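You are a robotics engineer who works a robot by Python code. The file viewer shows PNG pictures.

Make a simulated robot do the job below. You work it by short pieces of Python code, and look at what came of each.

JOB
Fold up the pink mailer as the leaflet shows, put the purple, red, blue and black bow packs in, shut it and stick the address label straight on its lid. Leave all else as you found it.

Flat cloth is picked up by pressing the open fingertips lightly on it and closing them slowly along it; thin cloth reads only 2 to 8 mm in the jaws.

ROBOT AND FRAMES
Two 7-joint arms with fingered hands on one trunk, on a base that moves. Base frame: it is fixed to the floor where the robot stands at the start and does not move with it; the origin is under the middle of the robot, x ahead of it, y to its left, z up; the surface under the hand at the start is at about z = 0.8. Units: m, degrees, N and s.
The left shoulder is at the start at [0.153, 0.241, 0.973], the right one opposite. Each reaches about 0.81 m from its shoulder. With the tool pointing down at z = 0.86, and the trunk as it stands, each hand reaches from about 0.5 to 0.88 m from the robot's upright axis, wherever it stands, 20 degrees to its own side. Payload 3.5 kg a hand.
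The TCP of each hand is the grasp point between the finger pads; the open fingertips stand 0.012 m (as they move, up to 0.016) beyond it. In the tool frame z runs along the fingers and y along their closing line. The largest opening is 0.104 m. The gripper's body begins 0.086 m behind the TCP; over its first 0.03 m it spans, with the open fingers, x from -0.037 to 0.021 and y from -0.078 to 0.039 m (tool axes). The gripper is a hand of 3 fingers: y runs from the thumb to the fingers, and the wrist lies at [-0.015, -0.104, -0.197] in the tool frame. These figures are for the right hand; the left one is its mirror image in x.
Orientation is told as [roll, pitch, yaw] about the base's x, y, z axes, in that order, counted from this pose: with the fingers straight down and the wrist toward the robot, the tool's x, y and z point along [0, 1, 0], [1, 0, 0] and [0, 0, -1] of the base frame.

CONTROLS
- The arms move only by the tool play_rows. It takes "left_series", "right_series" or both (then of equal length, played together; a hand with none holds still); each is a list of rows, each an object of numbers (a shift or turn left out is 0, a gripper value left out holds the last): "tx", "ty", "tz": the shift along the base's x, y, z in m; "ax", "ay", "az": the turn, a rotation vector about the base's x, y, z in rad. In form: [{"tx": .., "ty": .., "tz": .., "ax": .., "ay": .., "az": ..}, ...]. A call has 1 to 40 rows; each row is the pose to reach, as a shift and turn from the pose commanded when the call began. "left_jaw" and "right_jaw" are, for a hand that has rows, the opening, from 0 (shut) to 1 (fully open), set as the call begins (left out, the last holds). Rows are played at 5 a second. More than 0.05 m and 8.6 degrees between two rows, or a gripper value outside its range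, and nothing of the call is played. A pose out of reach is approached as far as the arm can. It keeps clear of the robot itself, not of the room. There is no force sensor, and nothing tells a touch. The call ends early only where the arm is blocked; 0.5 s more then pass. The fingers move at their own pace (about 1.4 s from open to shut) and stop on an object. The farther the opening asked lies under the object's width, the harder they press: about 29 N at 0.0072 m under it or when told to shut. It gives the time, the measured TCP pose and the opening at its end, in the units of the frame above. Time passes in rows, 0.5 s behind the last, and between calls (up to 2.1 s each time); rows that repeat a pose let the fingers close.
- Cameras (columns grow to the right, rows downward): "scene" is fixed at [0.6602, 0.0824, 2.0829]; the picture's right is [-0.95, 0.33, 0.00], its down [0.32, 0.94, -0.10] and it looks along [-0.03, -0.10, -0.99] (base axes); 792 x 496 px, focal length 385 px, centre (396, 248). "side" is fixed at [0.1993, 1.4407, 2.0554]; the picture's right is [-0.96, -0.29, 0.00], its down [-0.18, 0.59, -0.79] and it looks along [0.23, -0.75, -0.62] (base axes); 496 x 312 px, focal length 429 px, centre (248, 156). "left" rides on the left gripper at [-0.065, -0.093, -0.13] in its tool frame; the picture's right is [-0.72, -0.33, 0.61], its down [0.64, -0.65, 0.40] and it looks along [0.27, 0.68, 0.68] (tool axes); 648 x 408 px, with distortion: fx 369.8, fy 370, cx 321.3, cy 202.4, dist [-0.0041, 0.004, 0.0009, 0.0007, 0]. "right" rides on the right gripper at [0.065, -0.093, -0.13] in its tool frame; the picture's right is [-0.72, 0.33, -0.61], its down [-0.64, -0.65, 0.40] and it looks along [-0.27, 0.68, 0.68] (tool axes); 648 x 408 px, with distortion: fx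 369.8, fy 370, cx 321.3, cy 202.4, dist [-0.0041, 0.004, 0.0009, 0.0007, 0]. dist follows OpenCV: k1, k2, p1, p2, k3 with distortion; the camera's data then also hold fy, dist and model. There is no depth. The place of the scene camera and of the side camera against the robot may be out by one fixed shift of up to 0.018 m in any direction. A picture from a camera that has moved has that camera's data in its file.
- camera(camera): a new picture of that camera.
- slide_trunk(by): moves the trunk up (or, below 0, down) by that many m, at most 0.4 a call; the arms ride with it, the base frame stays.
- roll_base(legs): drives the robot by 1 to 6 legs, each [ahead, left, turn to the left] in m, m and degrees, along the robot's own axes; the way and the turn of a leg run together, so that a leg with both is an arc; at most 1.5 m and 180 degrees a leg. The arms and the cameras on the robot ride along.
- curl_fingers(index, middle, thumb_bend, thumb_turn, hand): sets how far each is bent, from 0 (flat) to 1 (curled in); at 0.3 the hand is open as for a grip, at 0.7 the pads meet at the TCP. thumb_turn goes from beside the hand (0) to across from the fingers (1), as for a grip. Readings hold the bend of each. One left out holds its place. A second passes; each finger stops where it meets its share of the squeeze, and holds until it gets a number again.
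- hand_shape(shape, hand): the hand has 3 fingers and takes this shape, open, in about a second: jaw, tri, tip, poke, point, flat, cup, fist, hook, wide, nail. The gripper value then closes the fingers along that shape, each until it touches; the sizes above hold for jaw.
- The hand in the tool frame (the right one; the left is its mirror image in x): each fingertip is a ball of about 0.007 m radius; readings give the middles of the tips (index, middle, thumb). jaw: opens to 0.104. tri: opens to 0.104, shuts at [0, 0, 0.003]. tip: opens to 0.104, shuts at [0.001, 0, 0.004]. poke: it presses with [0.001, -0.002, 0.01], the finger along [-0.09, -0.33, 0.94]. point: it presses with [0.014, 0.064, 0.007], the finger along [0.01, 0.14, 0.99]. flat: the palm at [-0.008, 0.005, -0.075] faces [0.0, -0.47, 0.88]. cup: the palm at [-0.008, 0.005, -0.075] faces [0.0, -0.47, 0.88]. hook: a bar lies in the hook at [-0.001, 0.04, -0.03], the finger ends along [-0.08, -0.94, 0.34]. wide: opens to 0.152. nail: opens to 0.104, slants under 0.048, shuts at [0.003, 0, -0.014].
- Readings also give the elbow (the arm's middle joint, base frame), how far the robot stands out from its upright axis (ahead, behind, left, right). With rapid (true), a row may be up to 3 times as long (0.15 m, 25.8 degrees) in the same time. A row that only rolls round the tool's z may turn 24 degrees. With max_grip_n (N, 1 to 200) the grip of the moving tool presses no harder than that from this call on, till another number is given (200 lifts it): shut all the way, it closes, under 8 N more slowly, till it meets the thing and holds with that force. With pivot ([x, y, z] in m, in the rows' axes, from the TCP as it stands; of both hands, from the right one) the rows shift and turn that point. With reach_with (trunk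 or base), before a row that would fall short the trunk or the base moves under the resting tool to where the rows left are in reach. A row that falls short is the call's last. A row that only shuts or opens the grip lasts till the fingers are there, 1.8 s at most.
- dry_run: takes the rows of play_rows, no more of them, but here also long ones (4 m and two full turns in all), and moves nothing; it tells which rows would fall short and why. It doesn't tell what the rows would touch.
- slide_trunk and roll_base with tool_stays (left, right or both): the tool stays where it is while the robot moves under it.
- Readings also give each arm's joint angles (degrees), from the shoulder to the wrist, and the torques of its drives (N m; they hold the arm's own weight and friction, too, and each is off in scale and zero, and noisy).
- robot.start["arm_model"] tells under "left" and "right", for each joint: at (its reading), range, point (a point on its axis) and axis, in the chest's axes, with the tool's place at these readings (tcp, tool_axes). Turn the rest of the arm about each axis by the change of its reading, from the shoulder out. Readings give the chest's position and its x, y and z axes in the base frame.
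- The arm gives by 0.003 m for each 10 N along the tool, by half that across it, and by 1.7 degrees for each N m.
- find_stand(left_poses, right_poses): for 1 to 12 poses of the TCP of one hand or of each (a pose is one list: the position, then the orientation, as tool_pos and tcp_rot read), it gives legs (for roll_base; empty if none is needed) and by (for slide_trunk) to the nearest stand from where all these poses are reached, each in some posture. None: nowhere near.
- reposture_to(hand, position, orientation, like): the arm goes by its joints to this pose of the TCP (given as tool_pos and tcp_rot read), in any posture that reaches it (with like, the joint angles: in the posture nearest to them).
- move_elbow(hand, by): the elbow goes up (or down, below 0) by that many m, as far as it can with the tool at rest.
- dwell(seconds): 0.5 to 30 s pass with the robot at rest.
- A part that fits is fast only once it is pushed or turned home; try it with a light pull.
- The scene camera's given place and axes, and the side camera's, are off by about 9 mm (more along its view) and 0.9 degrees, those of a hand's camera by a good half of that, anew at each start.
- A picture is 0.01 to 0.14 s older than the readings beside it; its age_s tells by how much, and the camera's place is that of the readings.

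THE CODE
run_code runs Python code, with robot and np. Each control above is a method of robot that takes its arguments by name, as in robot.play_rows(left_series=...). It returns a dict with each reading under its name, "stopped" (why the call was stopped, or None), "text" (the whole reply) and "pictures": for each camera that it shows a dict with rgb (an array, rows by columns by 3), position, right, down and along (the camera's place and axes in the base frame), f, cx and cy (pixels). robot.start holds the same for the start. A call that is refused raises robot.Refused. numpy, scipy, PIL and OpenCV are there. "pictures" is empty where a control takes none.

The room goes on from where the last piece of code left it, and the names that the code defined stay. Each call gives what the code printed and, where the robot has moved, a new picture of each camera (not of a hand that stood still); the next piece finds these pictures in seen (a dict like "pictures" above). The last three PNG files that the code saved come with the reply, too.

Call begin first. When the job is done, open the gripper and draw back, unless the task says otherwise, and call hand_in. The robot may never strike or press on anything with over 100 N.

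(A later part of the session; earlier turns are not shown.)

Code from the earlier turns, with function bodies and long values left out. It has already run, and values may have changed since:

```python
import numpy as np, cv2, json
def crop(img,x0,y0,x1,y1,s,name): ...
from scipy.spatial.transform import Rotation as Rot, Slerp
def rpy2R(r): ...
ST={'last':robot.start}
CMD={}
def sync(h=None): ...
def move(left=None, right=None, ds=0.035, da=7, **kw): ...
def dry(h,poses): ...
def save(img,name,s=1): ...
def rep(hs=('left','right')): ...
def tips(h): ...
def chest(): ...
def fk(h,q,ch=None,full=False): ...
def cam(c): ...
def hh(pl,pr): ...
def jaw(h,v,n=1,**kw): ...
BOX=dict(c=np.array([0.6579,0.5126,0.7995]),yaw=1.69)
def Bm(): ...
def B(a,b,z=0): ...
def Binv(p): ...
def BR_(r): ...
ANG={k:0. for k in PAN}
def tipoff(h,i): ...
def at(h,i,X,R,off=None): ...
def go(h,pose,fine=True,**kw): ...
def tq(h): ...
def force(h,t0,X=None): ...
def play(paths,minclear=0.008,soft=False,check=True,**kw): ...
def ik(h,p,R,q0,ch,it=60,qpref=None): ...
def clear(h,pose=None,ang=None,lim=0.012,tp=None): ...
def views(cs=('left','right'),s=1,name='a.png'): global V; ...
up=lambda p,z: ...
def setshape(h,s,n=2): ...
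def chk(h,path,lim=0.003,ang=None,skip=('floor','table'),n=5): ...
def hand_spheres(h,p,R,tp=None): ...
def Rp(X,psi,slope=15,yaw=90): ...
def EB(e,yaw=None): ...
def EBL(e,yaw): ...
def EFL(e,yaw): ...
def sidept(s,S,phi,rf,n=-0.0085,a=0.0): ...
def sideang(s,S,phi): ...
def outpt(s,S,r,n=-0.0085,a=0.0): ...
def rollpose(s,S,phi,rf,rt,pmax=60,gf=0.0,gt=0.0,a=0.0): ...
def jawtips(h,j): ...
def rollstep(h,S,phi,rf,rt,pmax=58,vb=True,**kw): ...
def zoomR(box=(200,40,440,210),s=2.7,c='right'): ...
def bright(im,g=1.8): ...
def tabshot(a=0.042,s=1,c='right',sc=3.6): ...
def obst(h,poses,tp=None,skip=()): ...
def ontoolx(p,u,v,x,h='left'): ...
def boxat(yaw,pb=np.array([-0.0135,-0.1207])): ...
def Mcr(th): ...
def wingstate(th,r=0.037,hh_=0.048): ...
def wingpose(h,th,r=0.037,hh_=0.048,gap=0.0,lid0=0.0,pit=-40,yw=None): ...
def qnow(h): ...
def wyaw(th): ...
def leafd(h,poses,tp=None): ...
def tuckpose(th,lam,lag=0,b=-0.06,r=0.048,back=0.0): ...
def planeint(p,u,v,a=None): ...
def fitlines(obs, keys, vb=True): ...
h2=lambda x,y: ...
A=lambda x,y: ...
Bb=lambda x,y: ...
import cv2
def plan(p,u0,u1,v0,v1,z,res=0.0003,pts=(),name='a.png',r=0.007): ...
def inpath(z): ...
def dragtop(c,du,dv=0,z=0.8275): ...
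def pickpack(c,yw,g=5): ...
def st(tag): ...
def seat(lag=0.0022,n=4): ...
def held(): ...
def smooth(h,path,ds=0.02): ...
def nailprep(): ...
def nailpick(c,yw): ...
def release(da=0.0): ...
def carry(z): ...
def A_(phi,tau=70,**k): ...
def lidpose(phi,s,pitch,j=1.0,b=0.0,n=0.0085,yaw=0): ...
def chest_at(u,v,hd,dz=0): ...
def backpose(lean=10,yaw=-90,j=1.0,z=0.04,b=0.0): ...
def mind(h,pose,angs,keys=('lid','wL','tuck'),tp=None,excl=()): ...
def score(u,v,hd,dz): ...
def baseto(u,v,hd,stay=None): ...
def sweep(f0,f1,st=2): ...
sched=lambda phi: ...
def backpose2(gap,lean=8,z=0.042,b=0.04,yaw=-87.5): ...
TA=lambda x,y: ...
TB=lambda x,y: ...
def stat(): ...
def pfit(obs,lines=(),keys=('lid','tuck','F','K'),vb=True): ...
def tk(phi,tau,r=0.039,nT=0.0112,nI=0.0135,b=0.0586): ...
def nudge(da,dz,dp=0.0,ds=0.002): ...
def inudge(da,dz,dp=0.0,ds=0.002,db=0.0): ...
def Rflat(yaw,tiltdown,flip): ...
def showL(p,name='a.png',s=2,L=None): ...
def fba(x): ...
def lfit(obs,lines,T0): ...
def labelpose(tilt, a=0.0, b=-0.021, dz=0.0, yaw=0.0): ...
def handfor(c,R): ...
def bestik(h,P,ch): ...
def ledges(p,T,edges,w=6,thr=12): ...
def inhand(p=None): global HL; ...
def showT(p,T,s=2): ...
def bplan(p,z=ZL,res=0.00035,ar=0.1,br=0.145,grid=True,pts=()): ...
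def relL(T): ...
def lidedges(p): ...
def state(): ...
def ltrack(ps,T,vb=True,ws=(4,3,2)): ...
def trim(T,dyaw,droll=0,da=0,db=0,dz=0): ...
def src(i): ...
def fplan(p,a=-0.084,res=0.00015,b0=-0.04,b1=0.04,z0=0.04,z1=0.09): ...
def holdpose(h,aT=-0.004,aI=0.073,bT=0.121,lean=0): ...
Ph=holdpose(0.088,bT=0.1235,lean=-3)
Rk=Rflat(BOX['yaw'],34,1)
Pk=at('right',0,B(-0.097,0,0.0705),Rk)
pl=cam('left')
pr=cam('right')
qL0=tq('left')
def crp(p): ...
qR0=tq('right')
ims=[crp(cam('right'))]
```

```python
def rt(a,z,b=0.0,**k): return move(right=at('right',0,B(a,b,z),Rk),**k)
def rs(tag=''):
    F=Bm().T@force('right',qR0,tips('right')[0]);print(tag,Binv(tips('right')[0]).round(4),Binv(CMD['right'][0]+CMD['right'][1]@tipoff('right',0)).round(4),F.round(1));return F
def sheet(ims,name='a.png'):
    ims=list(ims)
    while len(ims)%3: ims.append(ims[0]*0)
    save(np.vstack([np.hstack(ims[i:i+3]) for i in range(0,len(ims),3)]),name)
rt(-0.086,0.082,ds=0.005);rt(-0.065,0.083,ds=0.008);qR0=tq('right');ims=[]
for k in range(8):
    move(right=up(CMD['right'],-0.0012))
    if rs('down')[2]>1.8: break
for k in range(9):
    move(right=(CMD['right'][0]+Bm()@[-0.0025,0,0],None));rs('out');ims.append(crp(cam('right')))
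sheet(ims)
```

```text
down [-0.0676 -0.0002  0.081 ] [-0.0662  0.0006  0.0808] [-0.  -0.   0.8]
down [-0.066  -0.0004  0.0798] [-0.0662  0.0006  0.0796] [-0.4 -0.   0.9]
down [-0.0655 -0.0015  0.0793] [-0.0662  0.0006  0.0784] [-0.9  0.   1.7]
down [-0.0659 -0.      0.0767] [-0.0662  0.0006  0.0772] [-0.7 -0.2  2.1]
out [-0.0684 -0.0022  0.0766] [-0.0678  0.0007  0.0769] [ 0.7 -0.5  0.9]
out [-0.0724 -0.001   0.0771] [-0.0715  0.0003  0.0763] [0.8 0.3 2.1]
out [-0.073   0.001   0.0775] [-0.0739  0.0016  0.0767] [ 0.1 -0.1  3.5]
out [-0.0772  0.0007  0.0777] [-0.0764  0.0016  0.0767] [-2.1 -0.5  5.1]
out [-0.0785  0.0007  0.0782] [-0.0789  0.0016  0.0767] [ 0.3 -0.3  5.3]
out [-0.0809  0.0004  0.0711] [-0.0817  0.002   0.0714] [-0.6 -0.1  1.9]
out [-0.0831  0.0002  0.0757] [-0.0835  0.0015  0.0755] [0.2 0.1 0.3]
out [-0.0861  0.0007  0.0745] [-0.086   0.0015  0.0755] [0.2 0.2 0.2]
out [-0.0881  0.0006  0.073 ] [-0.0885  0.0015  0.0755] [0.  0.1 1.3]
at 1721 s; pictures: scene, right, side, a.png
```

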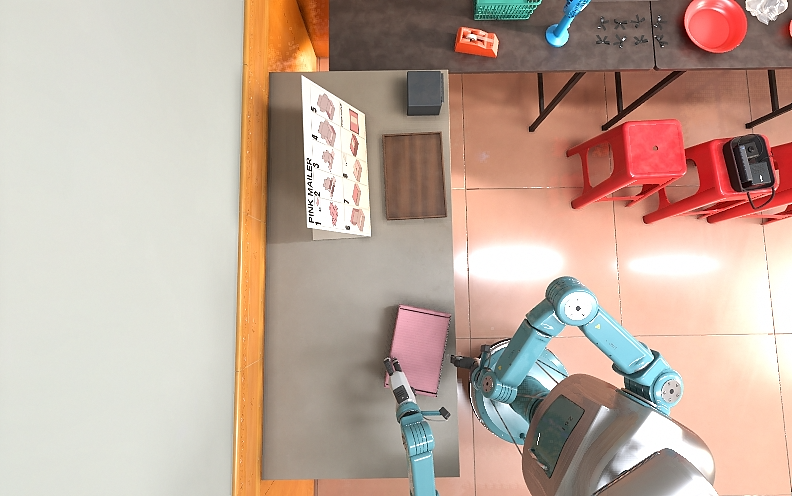

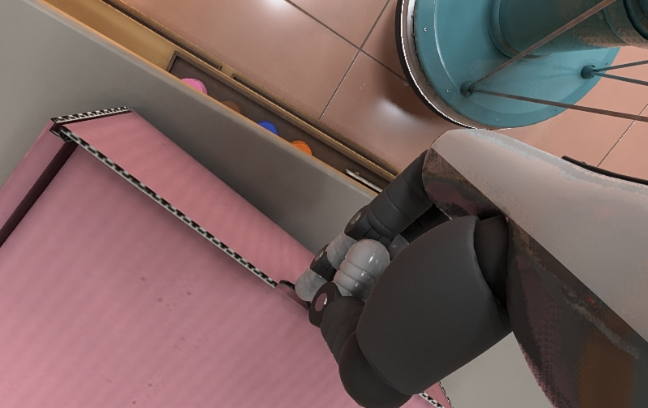

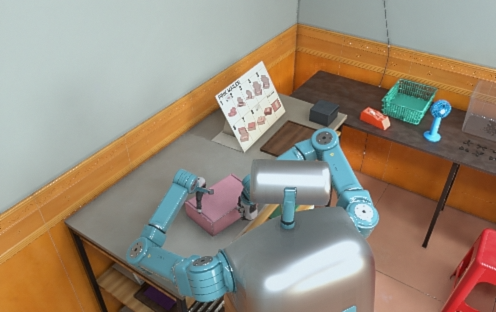

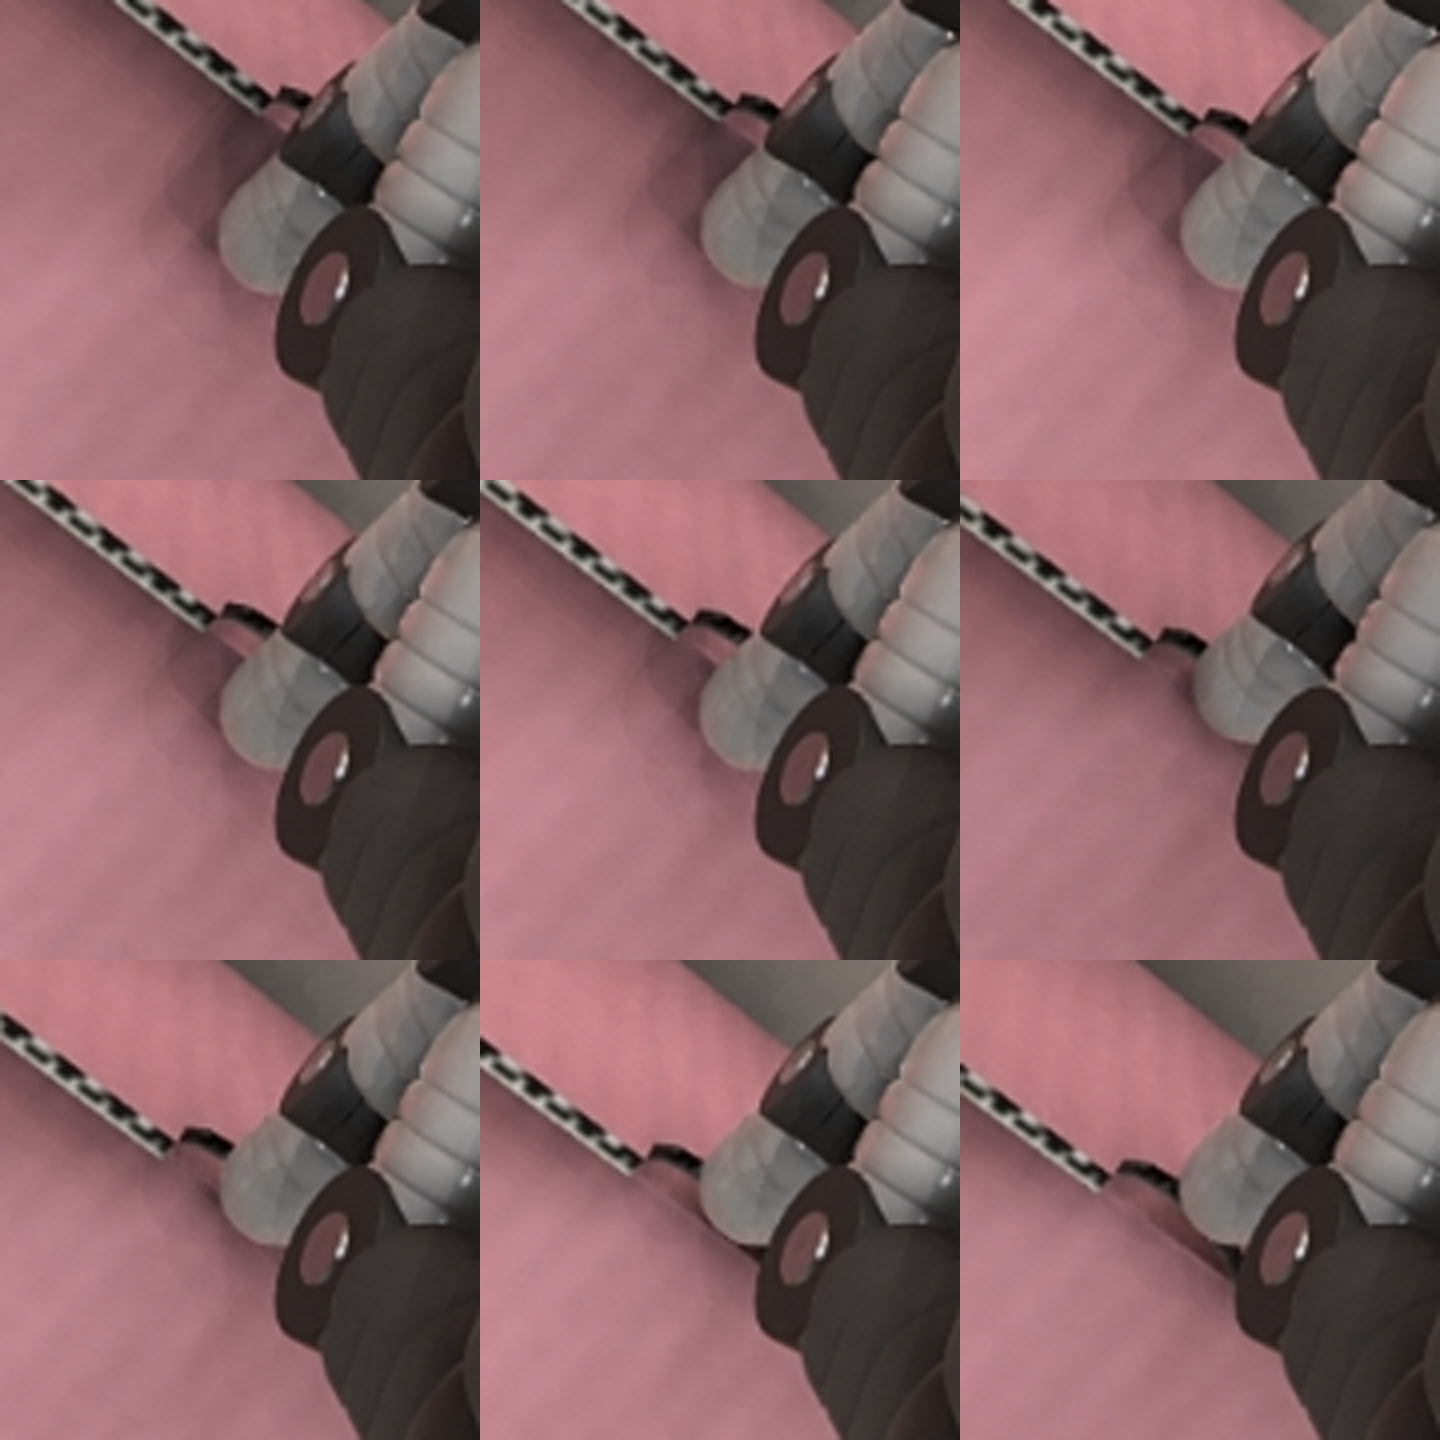

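```python
move(right=[(CMD['right'][0]+Bm()@[-0.012,0,0.004],None),(CMD['right'][0]+Bm()@[-0.02,-0.17,0.12],None)])
move(left=[up(CMD['left'],0.012),(CMD['left'][0]+Bm()@[0.03,0.12,0.08],None)],ds=0.02)
jaw('left',1.0,n=2);tpL=np.array(ST['last']['left_fingertips']);print(tpL);rep()
def rimpose(h,a=0.005,b=0.122,lean=22):
    D=np.linalg.norm(tpL[0]-tpL[2]);d=Bm()@[1,0,0];XT=B(a-D/2,b,h)
    dt=(tpL[0]-tpL[2])/D;zt=np.array([0,0,1.])-dt*dt[2];zt/=np.linalg.norm(zt)
    R=np.array([d,[0,0,-1.],np.cross(d,[0,0,-1.])]).T@np.array([dt,zt,np.cross(dt,zt)])
    R=Rot.from_rotvec(-d*np.radians(lean)).as_matrix()@R
    return XT-R@tpL[2],R
Ph=rimpose(0.082);print([Binv(Ph[0]+Ph[1]@t).round(4) for t in tpL],Binv(Ph[0]+Ph[1]@[0.015,-0.104,-0.197]))
for f in (0,15,30,60,90): print(f,clear('left',Ph,A_(f,80),0.008))
tpR=np.array([[0.006,0.059,0.003],[-0.011,0.059,0.004],[0,-0.03,0.004]])
PT=[at('right',2,B(-0.083,0,0.07),BR_([0,-15,0]),tpR[2]),at('right',2,B(-0.07,0,0.14),BR_([0,-5,0]),tpR[2]),at('right',0,B(-0.08,0,0.075),BR_([0,-15,0]),np.array([0.002,-0.0005,0.003])),(B(0.09,0,0.20),BR_([0,-30,0]))]
print([round(hh(Ph,P),3) for P in PT])
sR=[np.array([87,50,-86,110,35,-25,40.]),np.array([40,20,-30,100,20,-40,10.])]
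for st_ in [(0.02,0.77,-30),(-0.03,0.72,-25),(-0.02,0.65,-20),(0.0,0.6,-18),(-0.04,0.62,-15),(0.0,0.66,-27)]:
    ch=chest_at(*st_);q,e=ik('left',*Ph,np.array([50,35,-40,105,40,-55,10.]),ch);print(st_,'L',q.round(0),round(e,1))
    for P in (PT[0],PT[3]):
        q,e=min([ik('right',*P,s,ch) for s in sR],key=lambda t:t[1]);print('     R',q.round(0),round(e,1))
```

```text
[[-0.0067  0.0554  0.0042]
 [ 0.011   0.0583  0.0037]
 [-0.0002 -0.0597  0.0019]]
left pos [0.64   0.6613 0.9574] rpy [ -2.8  -0.5 -58.3] gap 0.1009 err [-0.0002 -0.0012 -0.0002] aerr [-0.  -0.5 -0.1] 
   q [75.1, 43.1, -40.8, 99.7, 66.1, -84.1, 14.2] elb [0.5064 0.9893 1.0175] bend [0.32, 0.3, 0.32, 0.97]
right pos [0.3942 0.3376 0.9989] rpy [ -0.2  56.  168.2] gap 0.0 err [ 0.0006 -0.0003 -0.0008] aerr [ 0.1 -0.   0.2] 
   q [133.1, 48.4, -108.9, 117.2, 95.6, -72.4, -130.8] elb [0.0473 0.2385 1.2091] bend [0.71, 0.93, 1.0, 1.0]
[array([0.0627, 0.122 , 0.082 ]), array([0.0645, 0.1387, 0.0758]), array([-0.0527,  0.122 ,  0.082 ])] [-0.1017  0.2079  0.2608]
0 ['lid-idx13 6', 'eFL-thb25 4', 'eKL-idx13 5', 'SL-idx13 2', 'TL-idx13 1', 'IL-idx13 3', 'wL-thb25 6']
15 ['lid-idx13 3', 'eFL-thb25 4', 'eKL-idx13 5', 'SL-idx13 2', 'TL-idx13 1', 'IL-idx13 3', 'wL-thb25 1']
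30 ['lid-idx13 2', 'eFL-thb25 4', 'eKL-idx13 5', 'SL-idx13 2', 'TL-idx13 1', 'IL-idx13 3', 'wL-thb25 0']
60 ['lid-idx13 5', 'eFL-thb25 4', 'eKL-idx13 5', 'SL-idx13 2', 'TL-idx13 1', 'IL-idx13 3', 'wL-idx13 1']
90 ['eFL-thb25 4', 'eKL-idx13 5', 'SL-idx13 2', 'TL-idx13 1', 'IL-idx13 3', 'wL-idx13 1']
[np.float64(0.061), np.float64(0.032), np.float64(0.079), np.float64(0.013)]
(0.02, 0.77, -30) L [ 57.  32. -44. 120.  26. -96.  82.] 0.0
     R [ 88.  27. -86. 118.  27. -78.  76.] 0.0
     R [ 96.  16. -78.  90.  26. -63.  65.] 0.0
(-0.03, 0.72, -25) L [ 57.  31. -38. 112.  31. -89.  70.] 0.0
     R [ 90.  20. -87. 110.  27. -80.  79.] 0.0
     R [ 97.  10. -79.  81.  24. -64.  67.] 0.0
(-0.02, 0.65, -20) L [ 56.  38. -39. 117.  37. -85.  69.] 0.0
     R [  51.    2.  -52.  114.   -5. -100.   45.] 0.0
     R [ 98.  10. -81.  89.  22. -75.  75.] 0.0
(0.0, 0.6, -18) L [ 53.  47. -39. 123.  42. -82.  70.] 0.0
     R [  44.   -7.  -53.  116.  -17. -104.   41.] 0.0
     R [100.   7. -85.  93.  22. -83.  81.] 0.0
(-0.04, 0.62, -15) L [ 56.  31. -34. 109.  37. -85.  58.] 0.0
     R [  49.   -1.  -48.  112.  -11. -101.   43.] 0.0
     R [ 98.  11. -82.  88.  21. -77.  76.] 0.0
(0.0, 0.66, -27) L [ 52.  51. -39. 127.  39. -84.  80.] 0.0
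     R [ 94.  10. -93. 112.  28. -87.  89.] 0.0
     R [ 99.   3. -82.  86.  22. -72.  74.] 0.0
at 1728 s; pictures: scene, right, left, side
```

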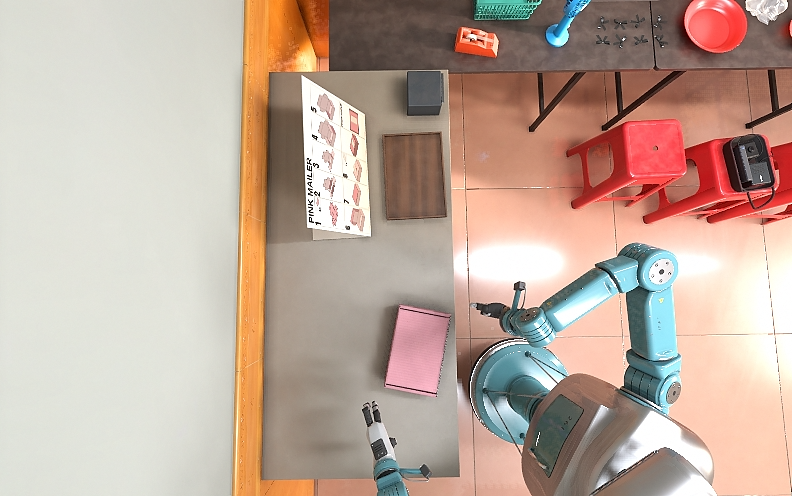

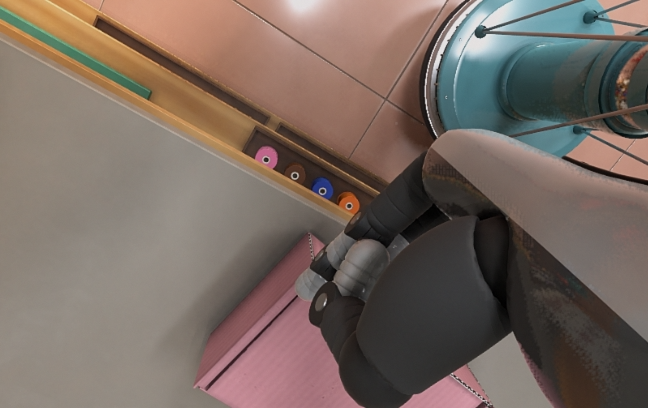

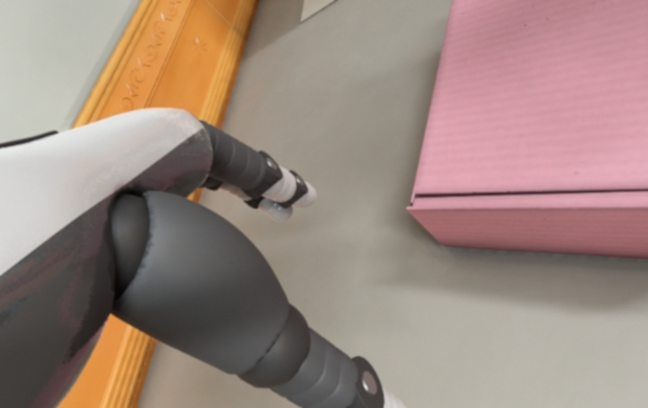

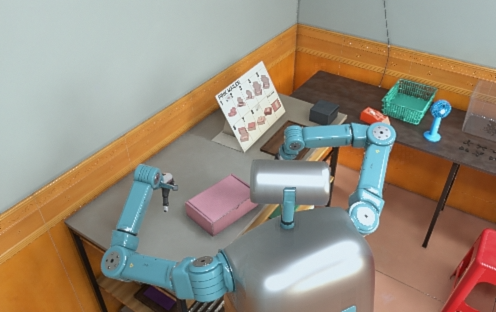

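```python
def jpath(h,P,seed,n=None):
    q0=qnow(h);qg,e=ik(h,*P,np.array(seed,float),chest());assert e<1,e
    n=n or int(np.abs(qg-q0).max()/6)+4;out=[]
    for s in np.linspace(0,1,n+1)[1:]: out.append(fk(h,q0+(qg-q0)*s))
    out[-1]=P;return out,qg
P=(np.array([0.45,0.27,1.0]),rpy2R([0,-20,-12]))
path,qg=jpath('right',P,[100,55,-95,112,45,-45,50]);print(qg.round(0),len(path))
LS=np.vstack([hand_spheres('right',*p) for p in path]);print((LS[:,:3]-LS[:,3:]).min(0),(LS[:,:3]+LS[:,3:]).max(0))
print(max(np.degrees(Rot.from_matrix(a[1]@b[1].T).magnitude()) for a,b in zip([CMD['right']]+path,path)))
t=dry('right',path[:40]).split('\n')[0];print(t,[clear('right',p,None,0.03) for p in path[::6]])
```

```text
[104.  59. -83. 111.  57. -52.  45.] 33
[0.2403 0.2419 0.9782] [0.4779 0.4166 1.2395]
5.594662261671059
right hand would fall short: row 33 (row 33: joint 7 at its end (1 is at the shoulder); short by 0.002 m and 142.0 degrees; another posture of the arm reaches the last pose; with reach_with the robot looks for a place from which the rows are in reach) [[], [], [], [], [], []]
at 1728 s; pictures: scene, side
```

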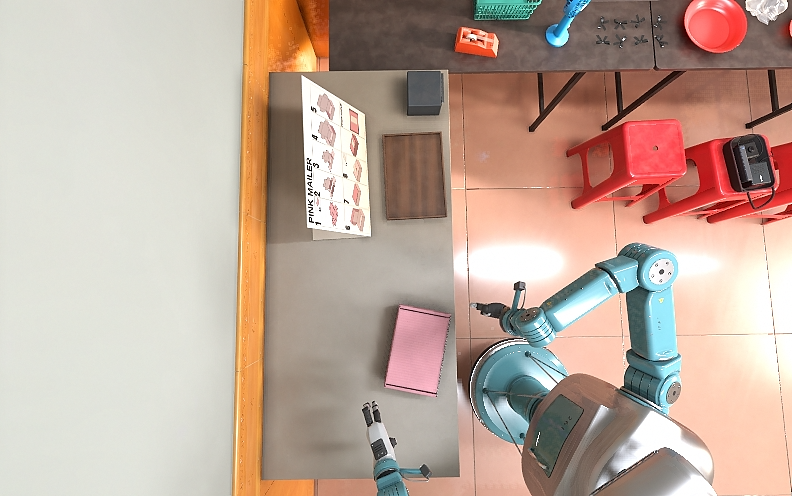

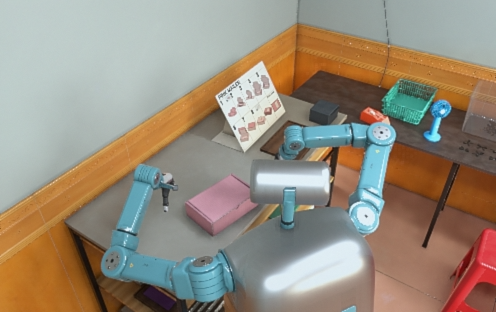

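```python
assert dry('right',path[:17]).startswith('every');play({'right':path[:17]})
assert dry('right',path[17:]).startswith('every');play({'right':path[17:]})
move(left=up(CMD['left'],0.02))
baseto(-0.03,0.72,-25,'both')
setshape('right','jaw');setshape('left','jaw');jaw('left',1.0,n=2);tpL=np.array(ST['last']['left_fingertips'])
rep();views()
```

```text
base [-0.0334  0.7188] -25.1 []
right jaw [0.3, 0.3, 0.33, 0.97] [[0.0063, 0.0577, 0.0025], [-0.0104, 0.0592, 0.0029], [-0.0006, -0.0588, 0.0017]]
left jaw [0.32, 0.3, 0.32, 0.97] [[-0.0067, 0.0554, 0.0042], [0.011, 0.0583, 0.0037], [-0.0002, -0.0597, 0.0019]]
left pos [0.6398 0.6628 0.9804] rpy [ -3.1  -0.3 -58.3] gap 0.1009 err [-0.0001 -0.0001 -0.0001] aerr [0. 0. 0.] 
   q [82.2, 39.1, -40.2, 85.1, 70.5, -85.7, 0.6] elb [0.4515 0.9513 1.0315] bend [0.32, 0.3, 0.32, 0.97]
right pos [0.4488 0.2682 1.    ] rpy [ -0.3 -20.2 -11.9] gap 0.104 err [0.0002 0.0002 0.    ] aerr [0. 0. 0.] 
   q [115.3, 55.9, -95.6, 112.9, 52.0, -53.7, 58.8] elb [0.0295 0.1663 1.1379] bend [0.3, 0.3, 0.33, 0.97]
at 1744 s; pictures: scene, right, left, side, a.png
```

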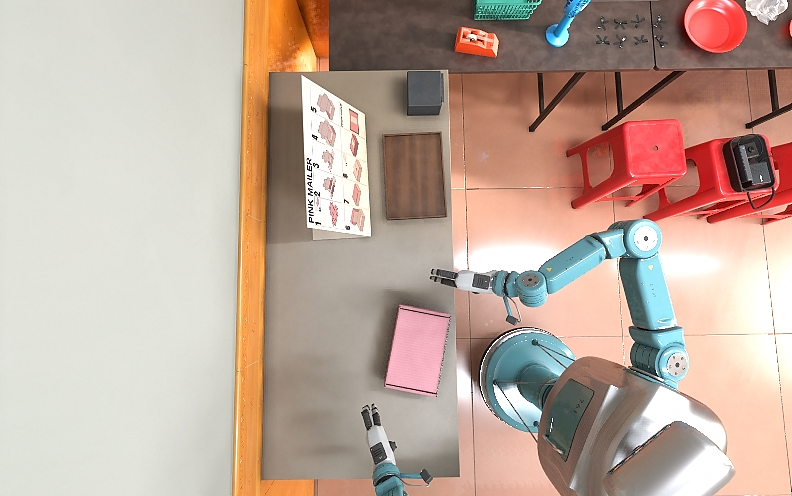

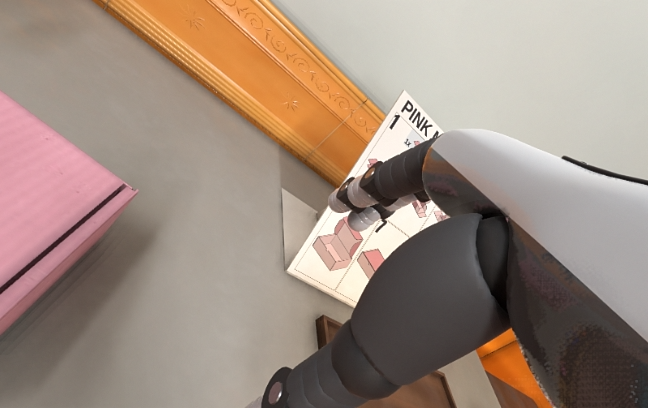

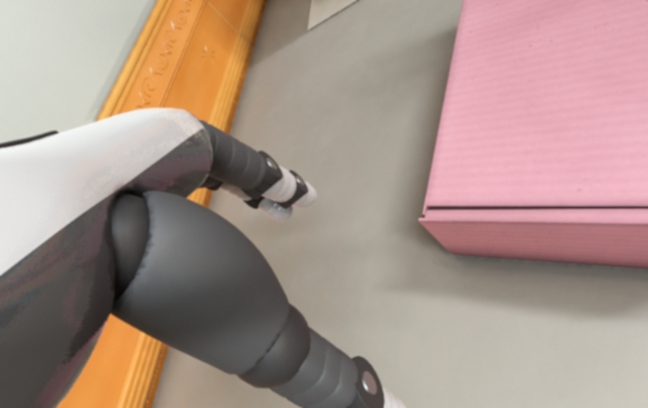

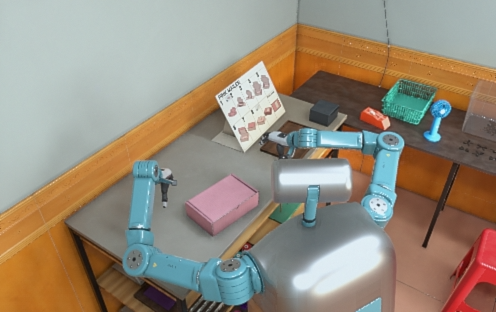

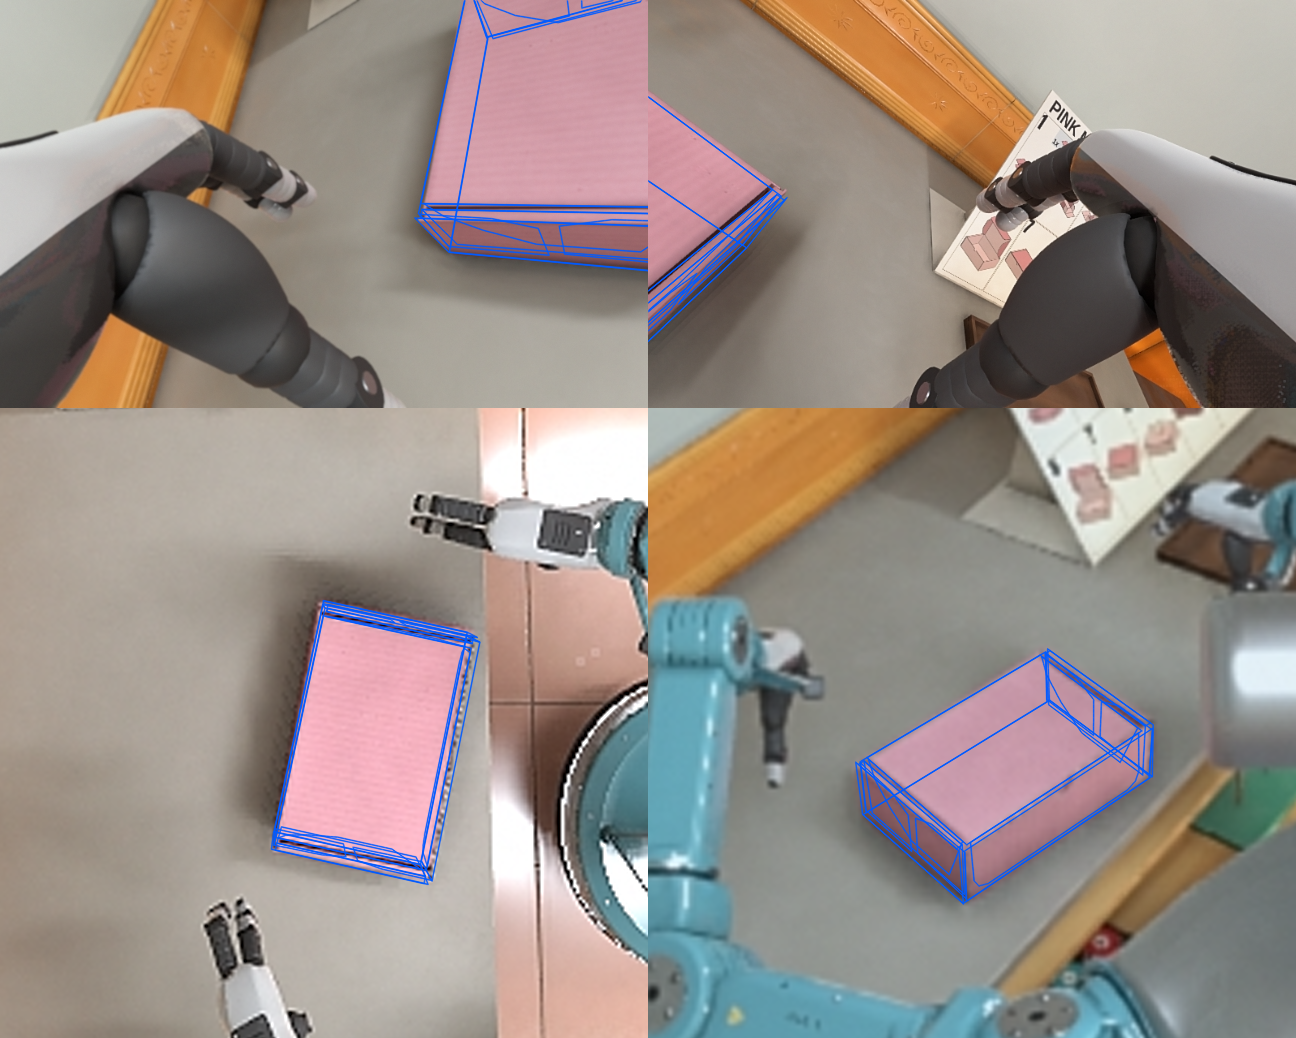

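```python
Ph=rimpose(0.089,b=0.122,lean=24)
Rn=BR_([0,0,0]);bR=-0.035
def rfing(a,z,R=None,b=None): 
    t=np.array(ST['last']['right_fingertips']);return at('right',0,B(a,bR if b is None else b,z),Rn if R is None else R,t[:2].mean(0))
Pr=rfing(-0.077,0.092)
lw=[(Ph[0]+Bm()@[0,0.05,0.05],Ph[1]),Ph];rw=[up(Pr,0.06),Pr]
print(chk('left',lw,lim=0.004),chk('right',rw,lim=0.004),hh(Ph,Pr))
go('left',lw,ds=0.025);go('right',rw,ds=0.025)
print([Binv(t).round(4) for t in tips('left')],[Binv(t).round(4) for t in tips('right')])
pl=cam('left');pr=cam('right');save(pl['rgb'],'a.png',2);save(pr['rgb'],'b.png',2);save(np.hstack([bplan(pl),bplan(pr)]),'c.png')
```

```text
left contacts {} | every row is in reach
right contacts {} | every row is in reach
True True 0.11323818068206898
[array([0.063 , 0.1231, 0.0891]), array([0.0649, 0.1396, 0.0823]), array([-0.0523,  0.123 ,  0.0898])] [array([-0.0768, -0.027 ,  0.093 ]), array([-0.0753, -0.0437,  0.0926]), array([-0.1933, -0.0339,  0.0936])]
at 1750 s; pictures: scene, right, left, side, a.png, b.png, c.png
```

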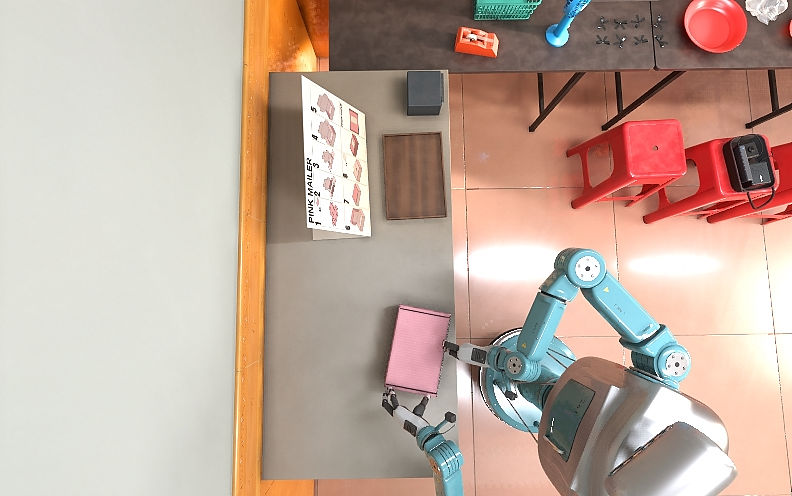

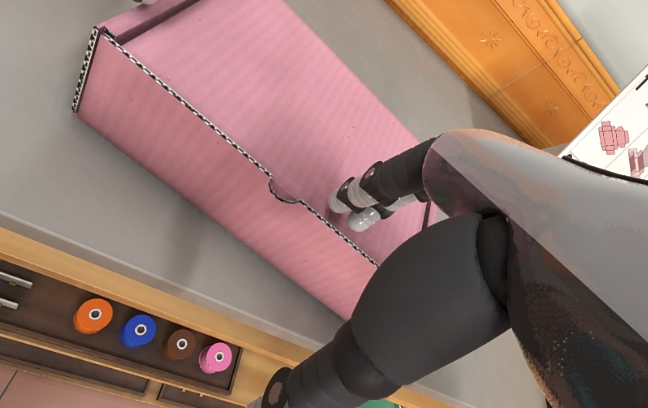

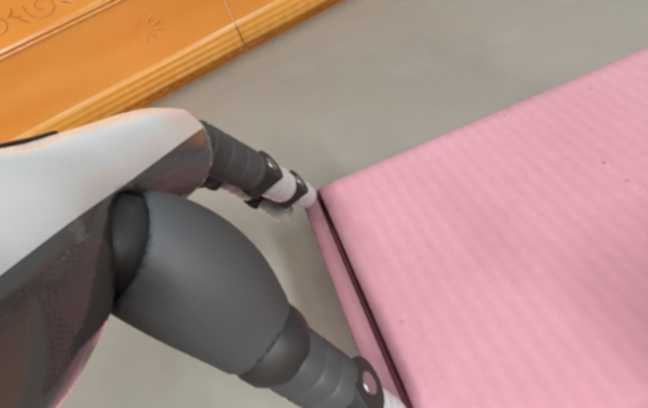

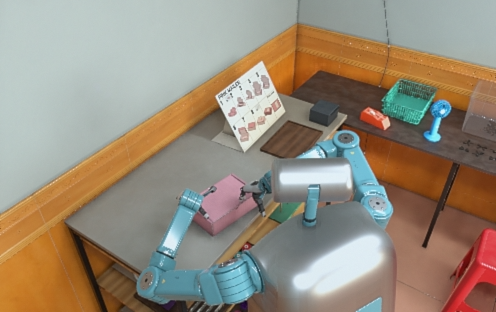

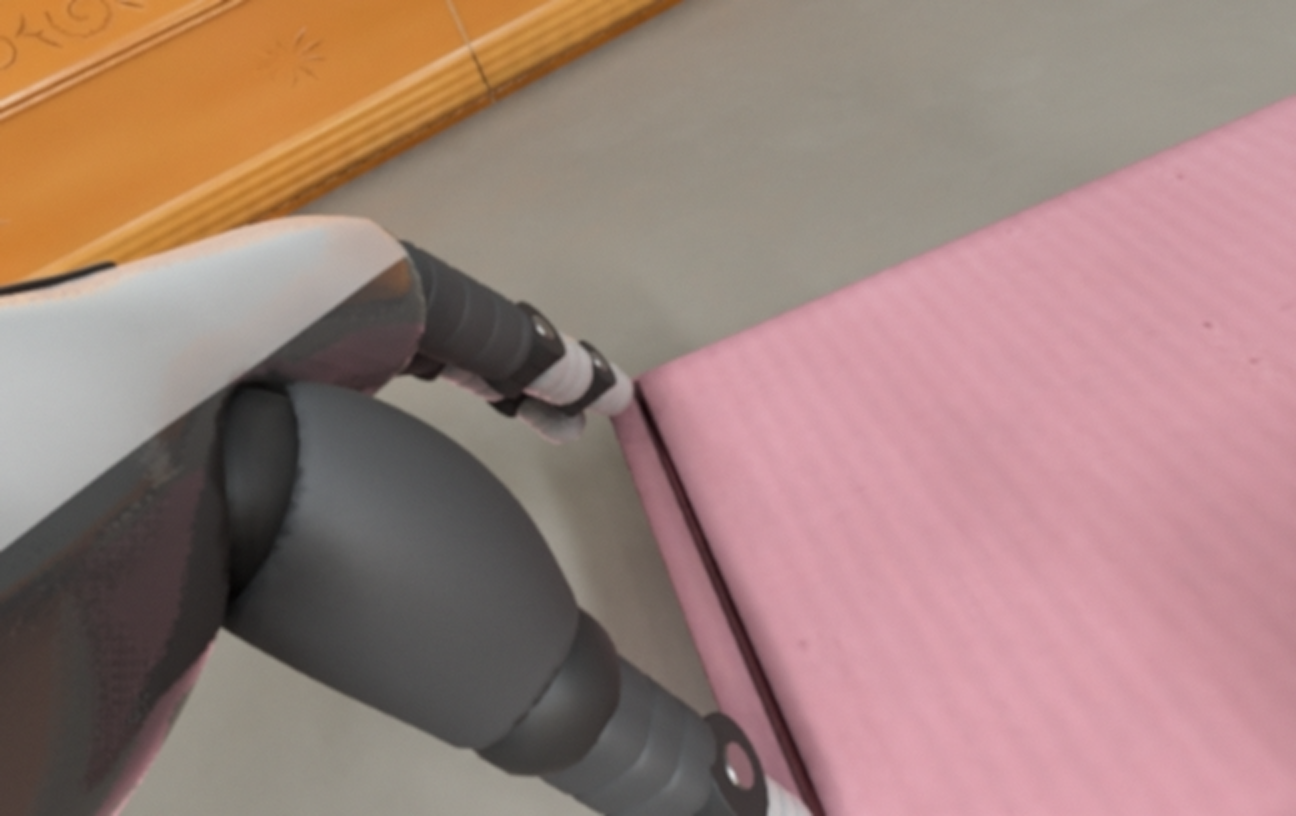

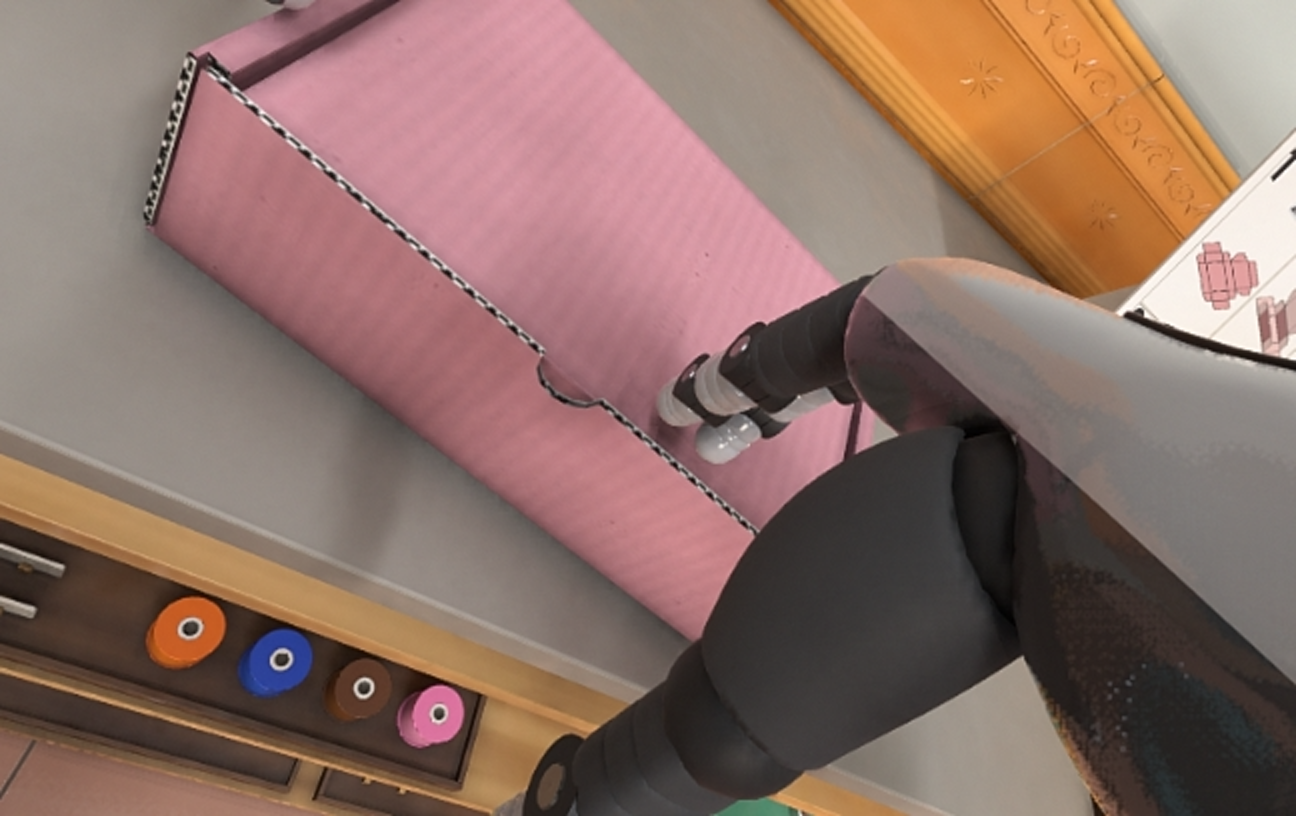

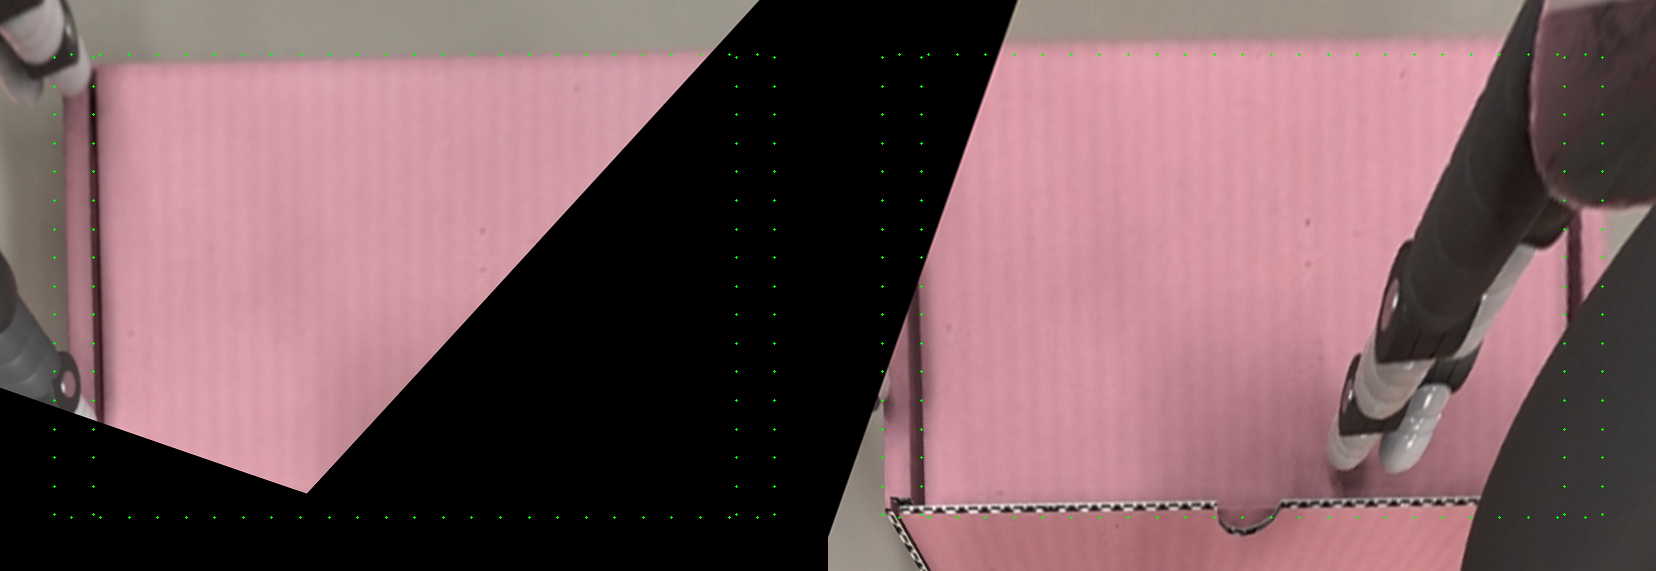

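```python
BOX['yaw']=-10.7;BOX['c']=BOX['c']+Bm()@[0.001,-0.0005,0];ANG.update(F=92)
def pressL(Fmax=10,n=12):
    for k in range(n):
        move(left=up(CMD['left'],-0.0015));F=force('left',qL0,tips('left')[[0,2]].mean(0))
        if F[2]>Fmax: break
    print(k,[Binv(t).round(4).tolist() for t in tips('left')],F.round(1))
go('left',rimpose(0.086,b=0.1215,lean=24),ds=0.004);sync('left');qL0=tq('left');pressL(11)
Rn=BR_([0,0,0]);go('right',rfing(-0.0765,0.085),ds=0.005);sync('right');qR0=tq('right')
def rs(tag='',i=0):
    F=Bm().T@force('right',qR0,tips('right')[i]);print(tag,[Binv(t).round(4).tolist() for t in tips('right')[[i] if i==2 else [0,1]]],'cmd',Binv(CMD['right'][0]).round(4),F.round(1));return F
def crp2(p,box=(230,130,410,270),s=3): return cv2.resize(p['rgb'][box[1]:box[3],box[0]:box[2]],None,fx=s,fy=s,interpolation=cv2.INTER_CUBIC)
for k in range(8):
    move(right=up(CMD['right'],-0.0012))
    if rs('down')[2]>3.5: break
ims=[crp2(cam('right'))]
for k in range(5):
    move(right=(CMD['right'][0]+Bm()@[-0.002,0,0],None));F=rs('out');ims.append(crp2(cam('right')))
    if F[0]>4: break
sheet(ims);save(bplan(cam('right')),'b.png')
```

```text
7 [[0.067, 0.124, 0.0816], [0.0645, 0.1387, 0.0719], [-0.0543, 0.1222, 0.0806]] [-2.1  2.7 14.4]
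down [[-0.0775, -0.0262, 0.0851], [-0.076, -0.0429, 0.0847]] cmd [-0.1344 -0.0335  0.0873] [ 0.1 -0.4 -0.2]
down [[-0.0763, -0.0259, 0.0837], [-0.0749, -0.0426, 0.0833]] cmd [-0.1344 -0.0335  0.0861] [ 1.  -0.1 -1.1]
down [[-0.0763, -0.0251, 0.0796], [-0.0748, -0.0418, 0.0792]] cmd [-0.1344 -0.0335  0.0849] [ 0.2 -0.2 -0.3]
down [[-0.077, -0.0263, 0.0792], [-0.0755, -0.043, 0.0788]] cmd [-0.1344 -0.0335  0.0837] [-0.1 -0.3  0.3]
down [[-0.0761, -0.0274, 0.0799], [-0.0751, -0.0438, 0.0793]] cmd [-0.1344 -0.0335  0.0825] [ 0.6 -0.3  0.5]
down [[-0.0762, -0.0274, 0.0796], [-0.0751, -0.0437, 0.079]] cmd [-0.1344 -0.0335  0.0813] [-0.1 -0.4  1.9]
down [[-0.0761, -0.0273, 0.079], [-0.0749, -0.0436, 0.0791]] cmd [-0.1344 -0.0335  0.0801] [-0.2 -0.5  2.7]
down [[-0.0752, -0.0272, 0.0794], [-0.0753, -0.0439, 0.0792]] cmd [-0.1344 -0.0335  0.0789] [-0.9 -0.5  4.8]
out [[-0.0755, -0.0256, 0.0795], [-0.0734, -0.0426, 0.0771]] cmd [-0.1364 -0.0335  0.0789] [ 1.4 -0.8  3.4]
out [[-0.0764, -0.0264, 0.0779], [-0.0764, -0.0431, 0.0775]] cmd [-0.1384 -0.0335  0.0789] [ 1.7 -0.5  4. ]
out [[-0.082, -0.0275, 0.0769], [-0.0804, -0.0443, 0.0779]] cmd [-0.1404 -0.0335  0.0789] [ 1.5 -0.6  4.7]
out [[-0.0821, -0.026, 0.0804], [-0.0819, -0.0426, 0.0779]] cmd [-0.1424 -0.0335  0.0789] [ 1.3 -0.4  4.4]
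out [[-0.0824, -0.0271, 0.0786], [-0.0829, -0.044, 0.0776]] cmd [-0.1444 -0.0335  0.0789] [ 0.7 -0.8  5.1]
at 1768 s; pictures: scene, right, left, side, a.png, b.png
```

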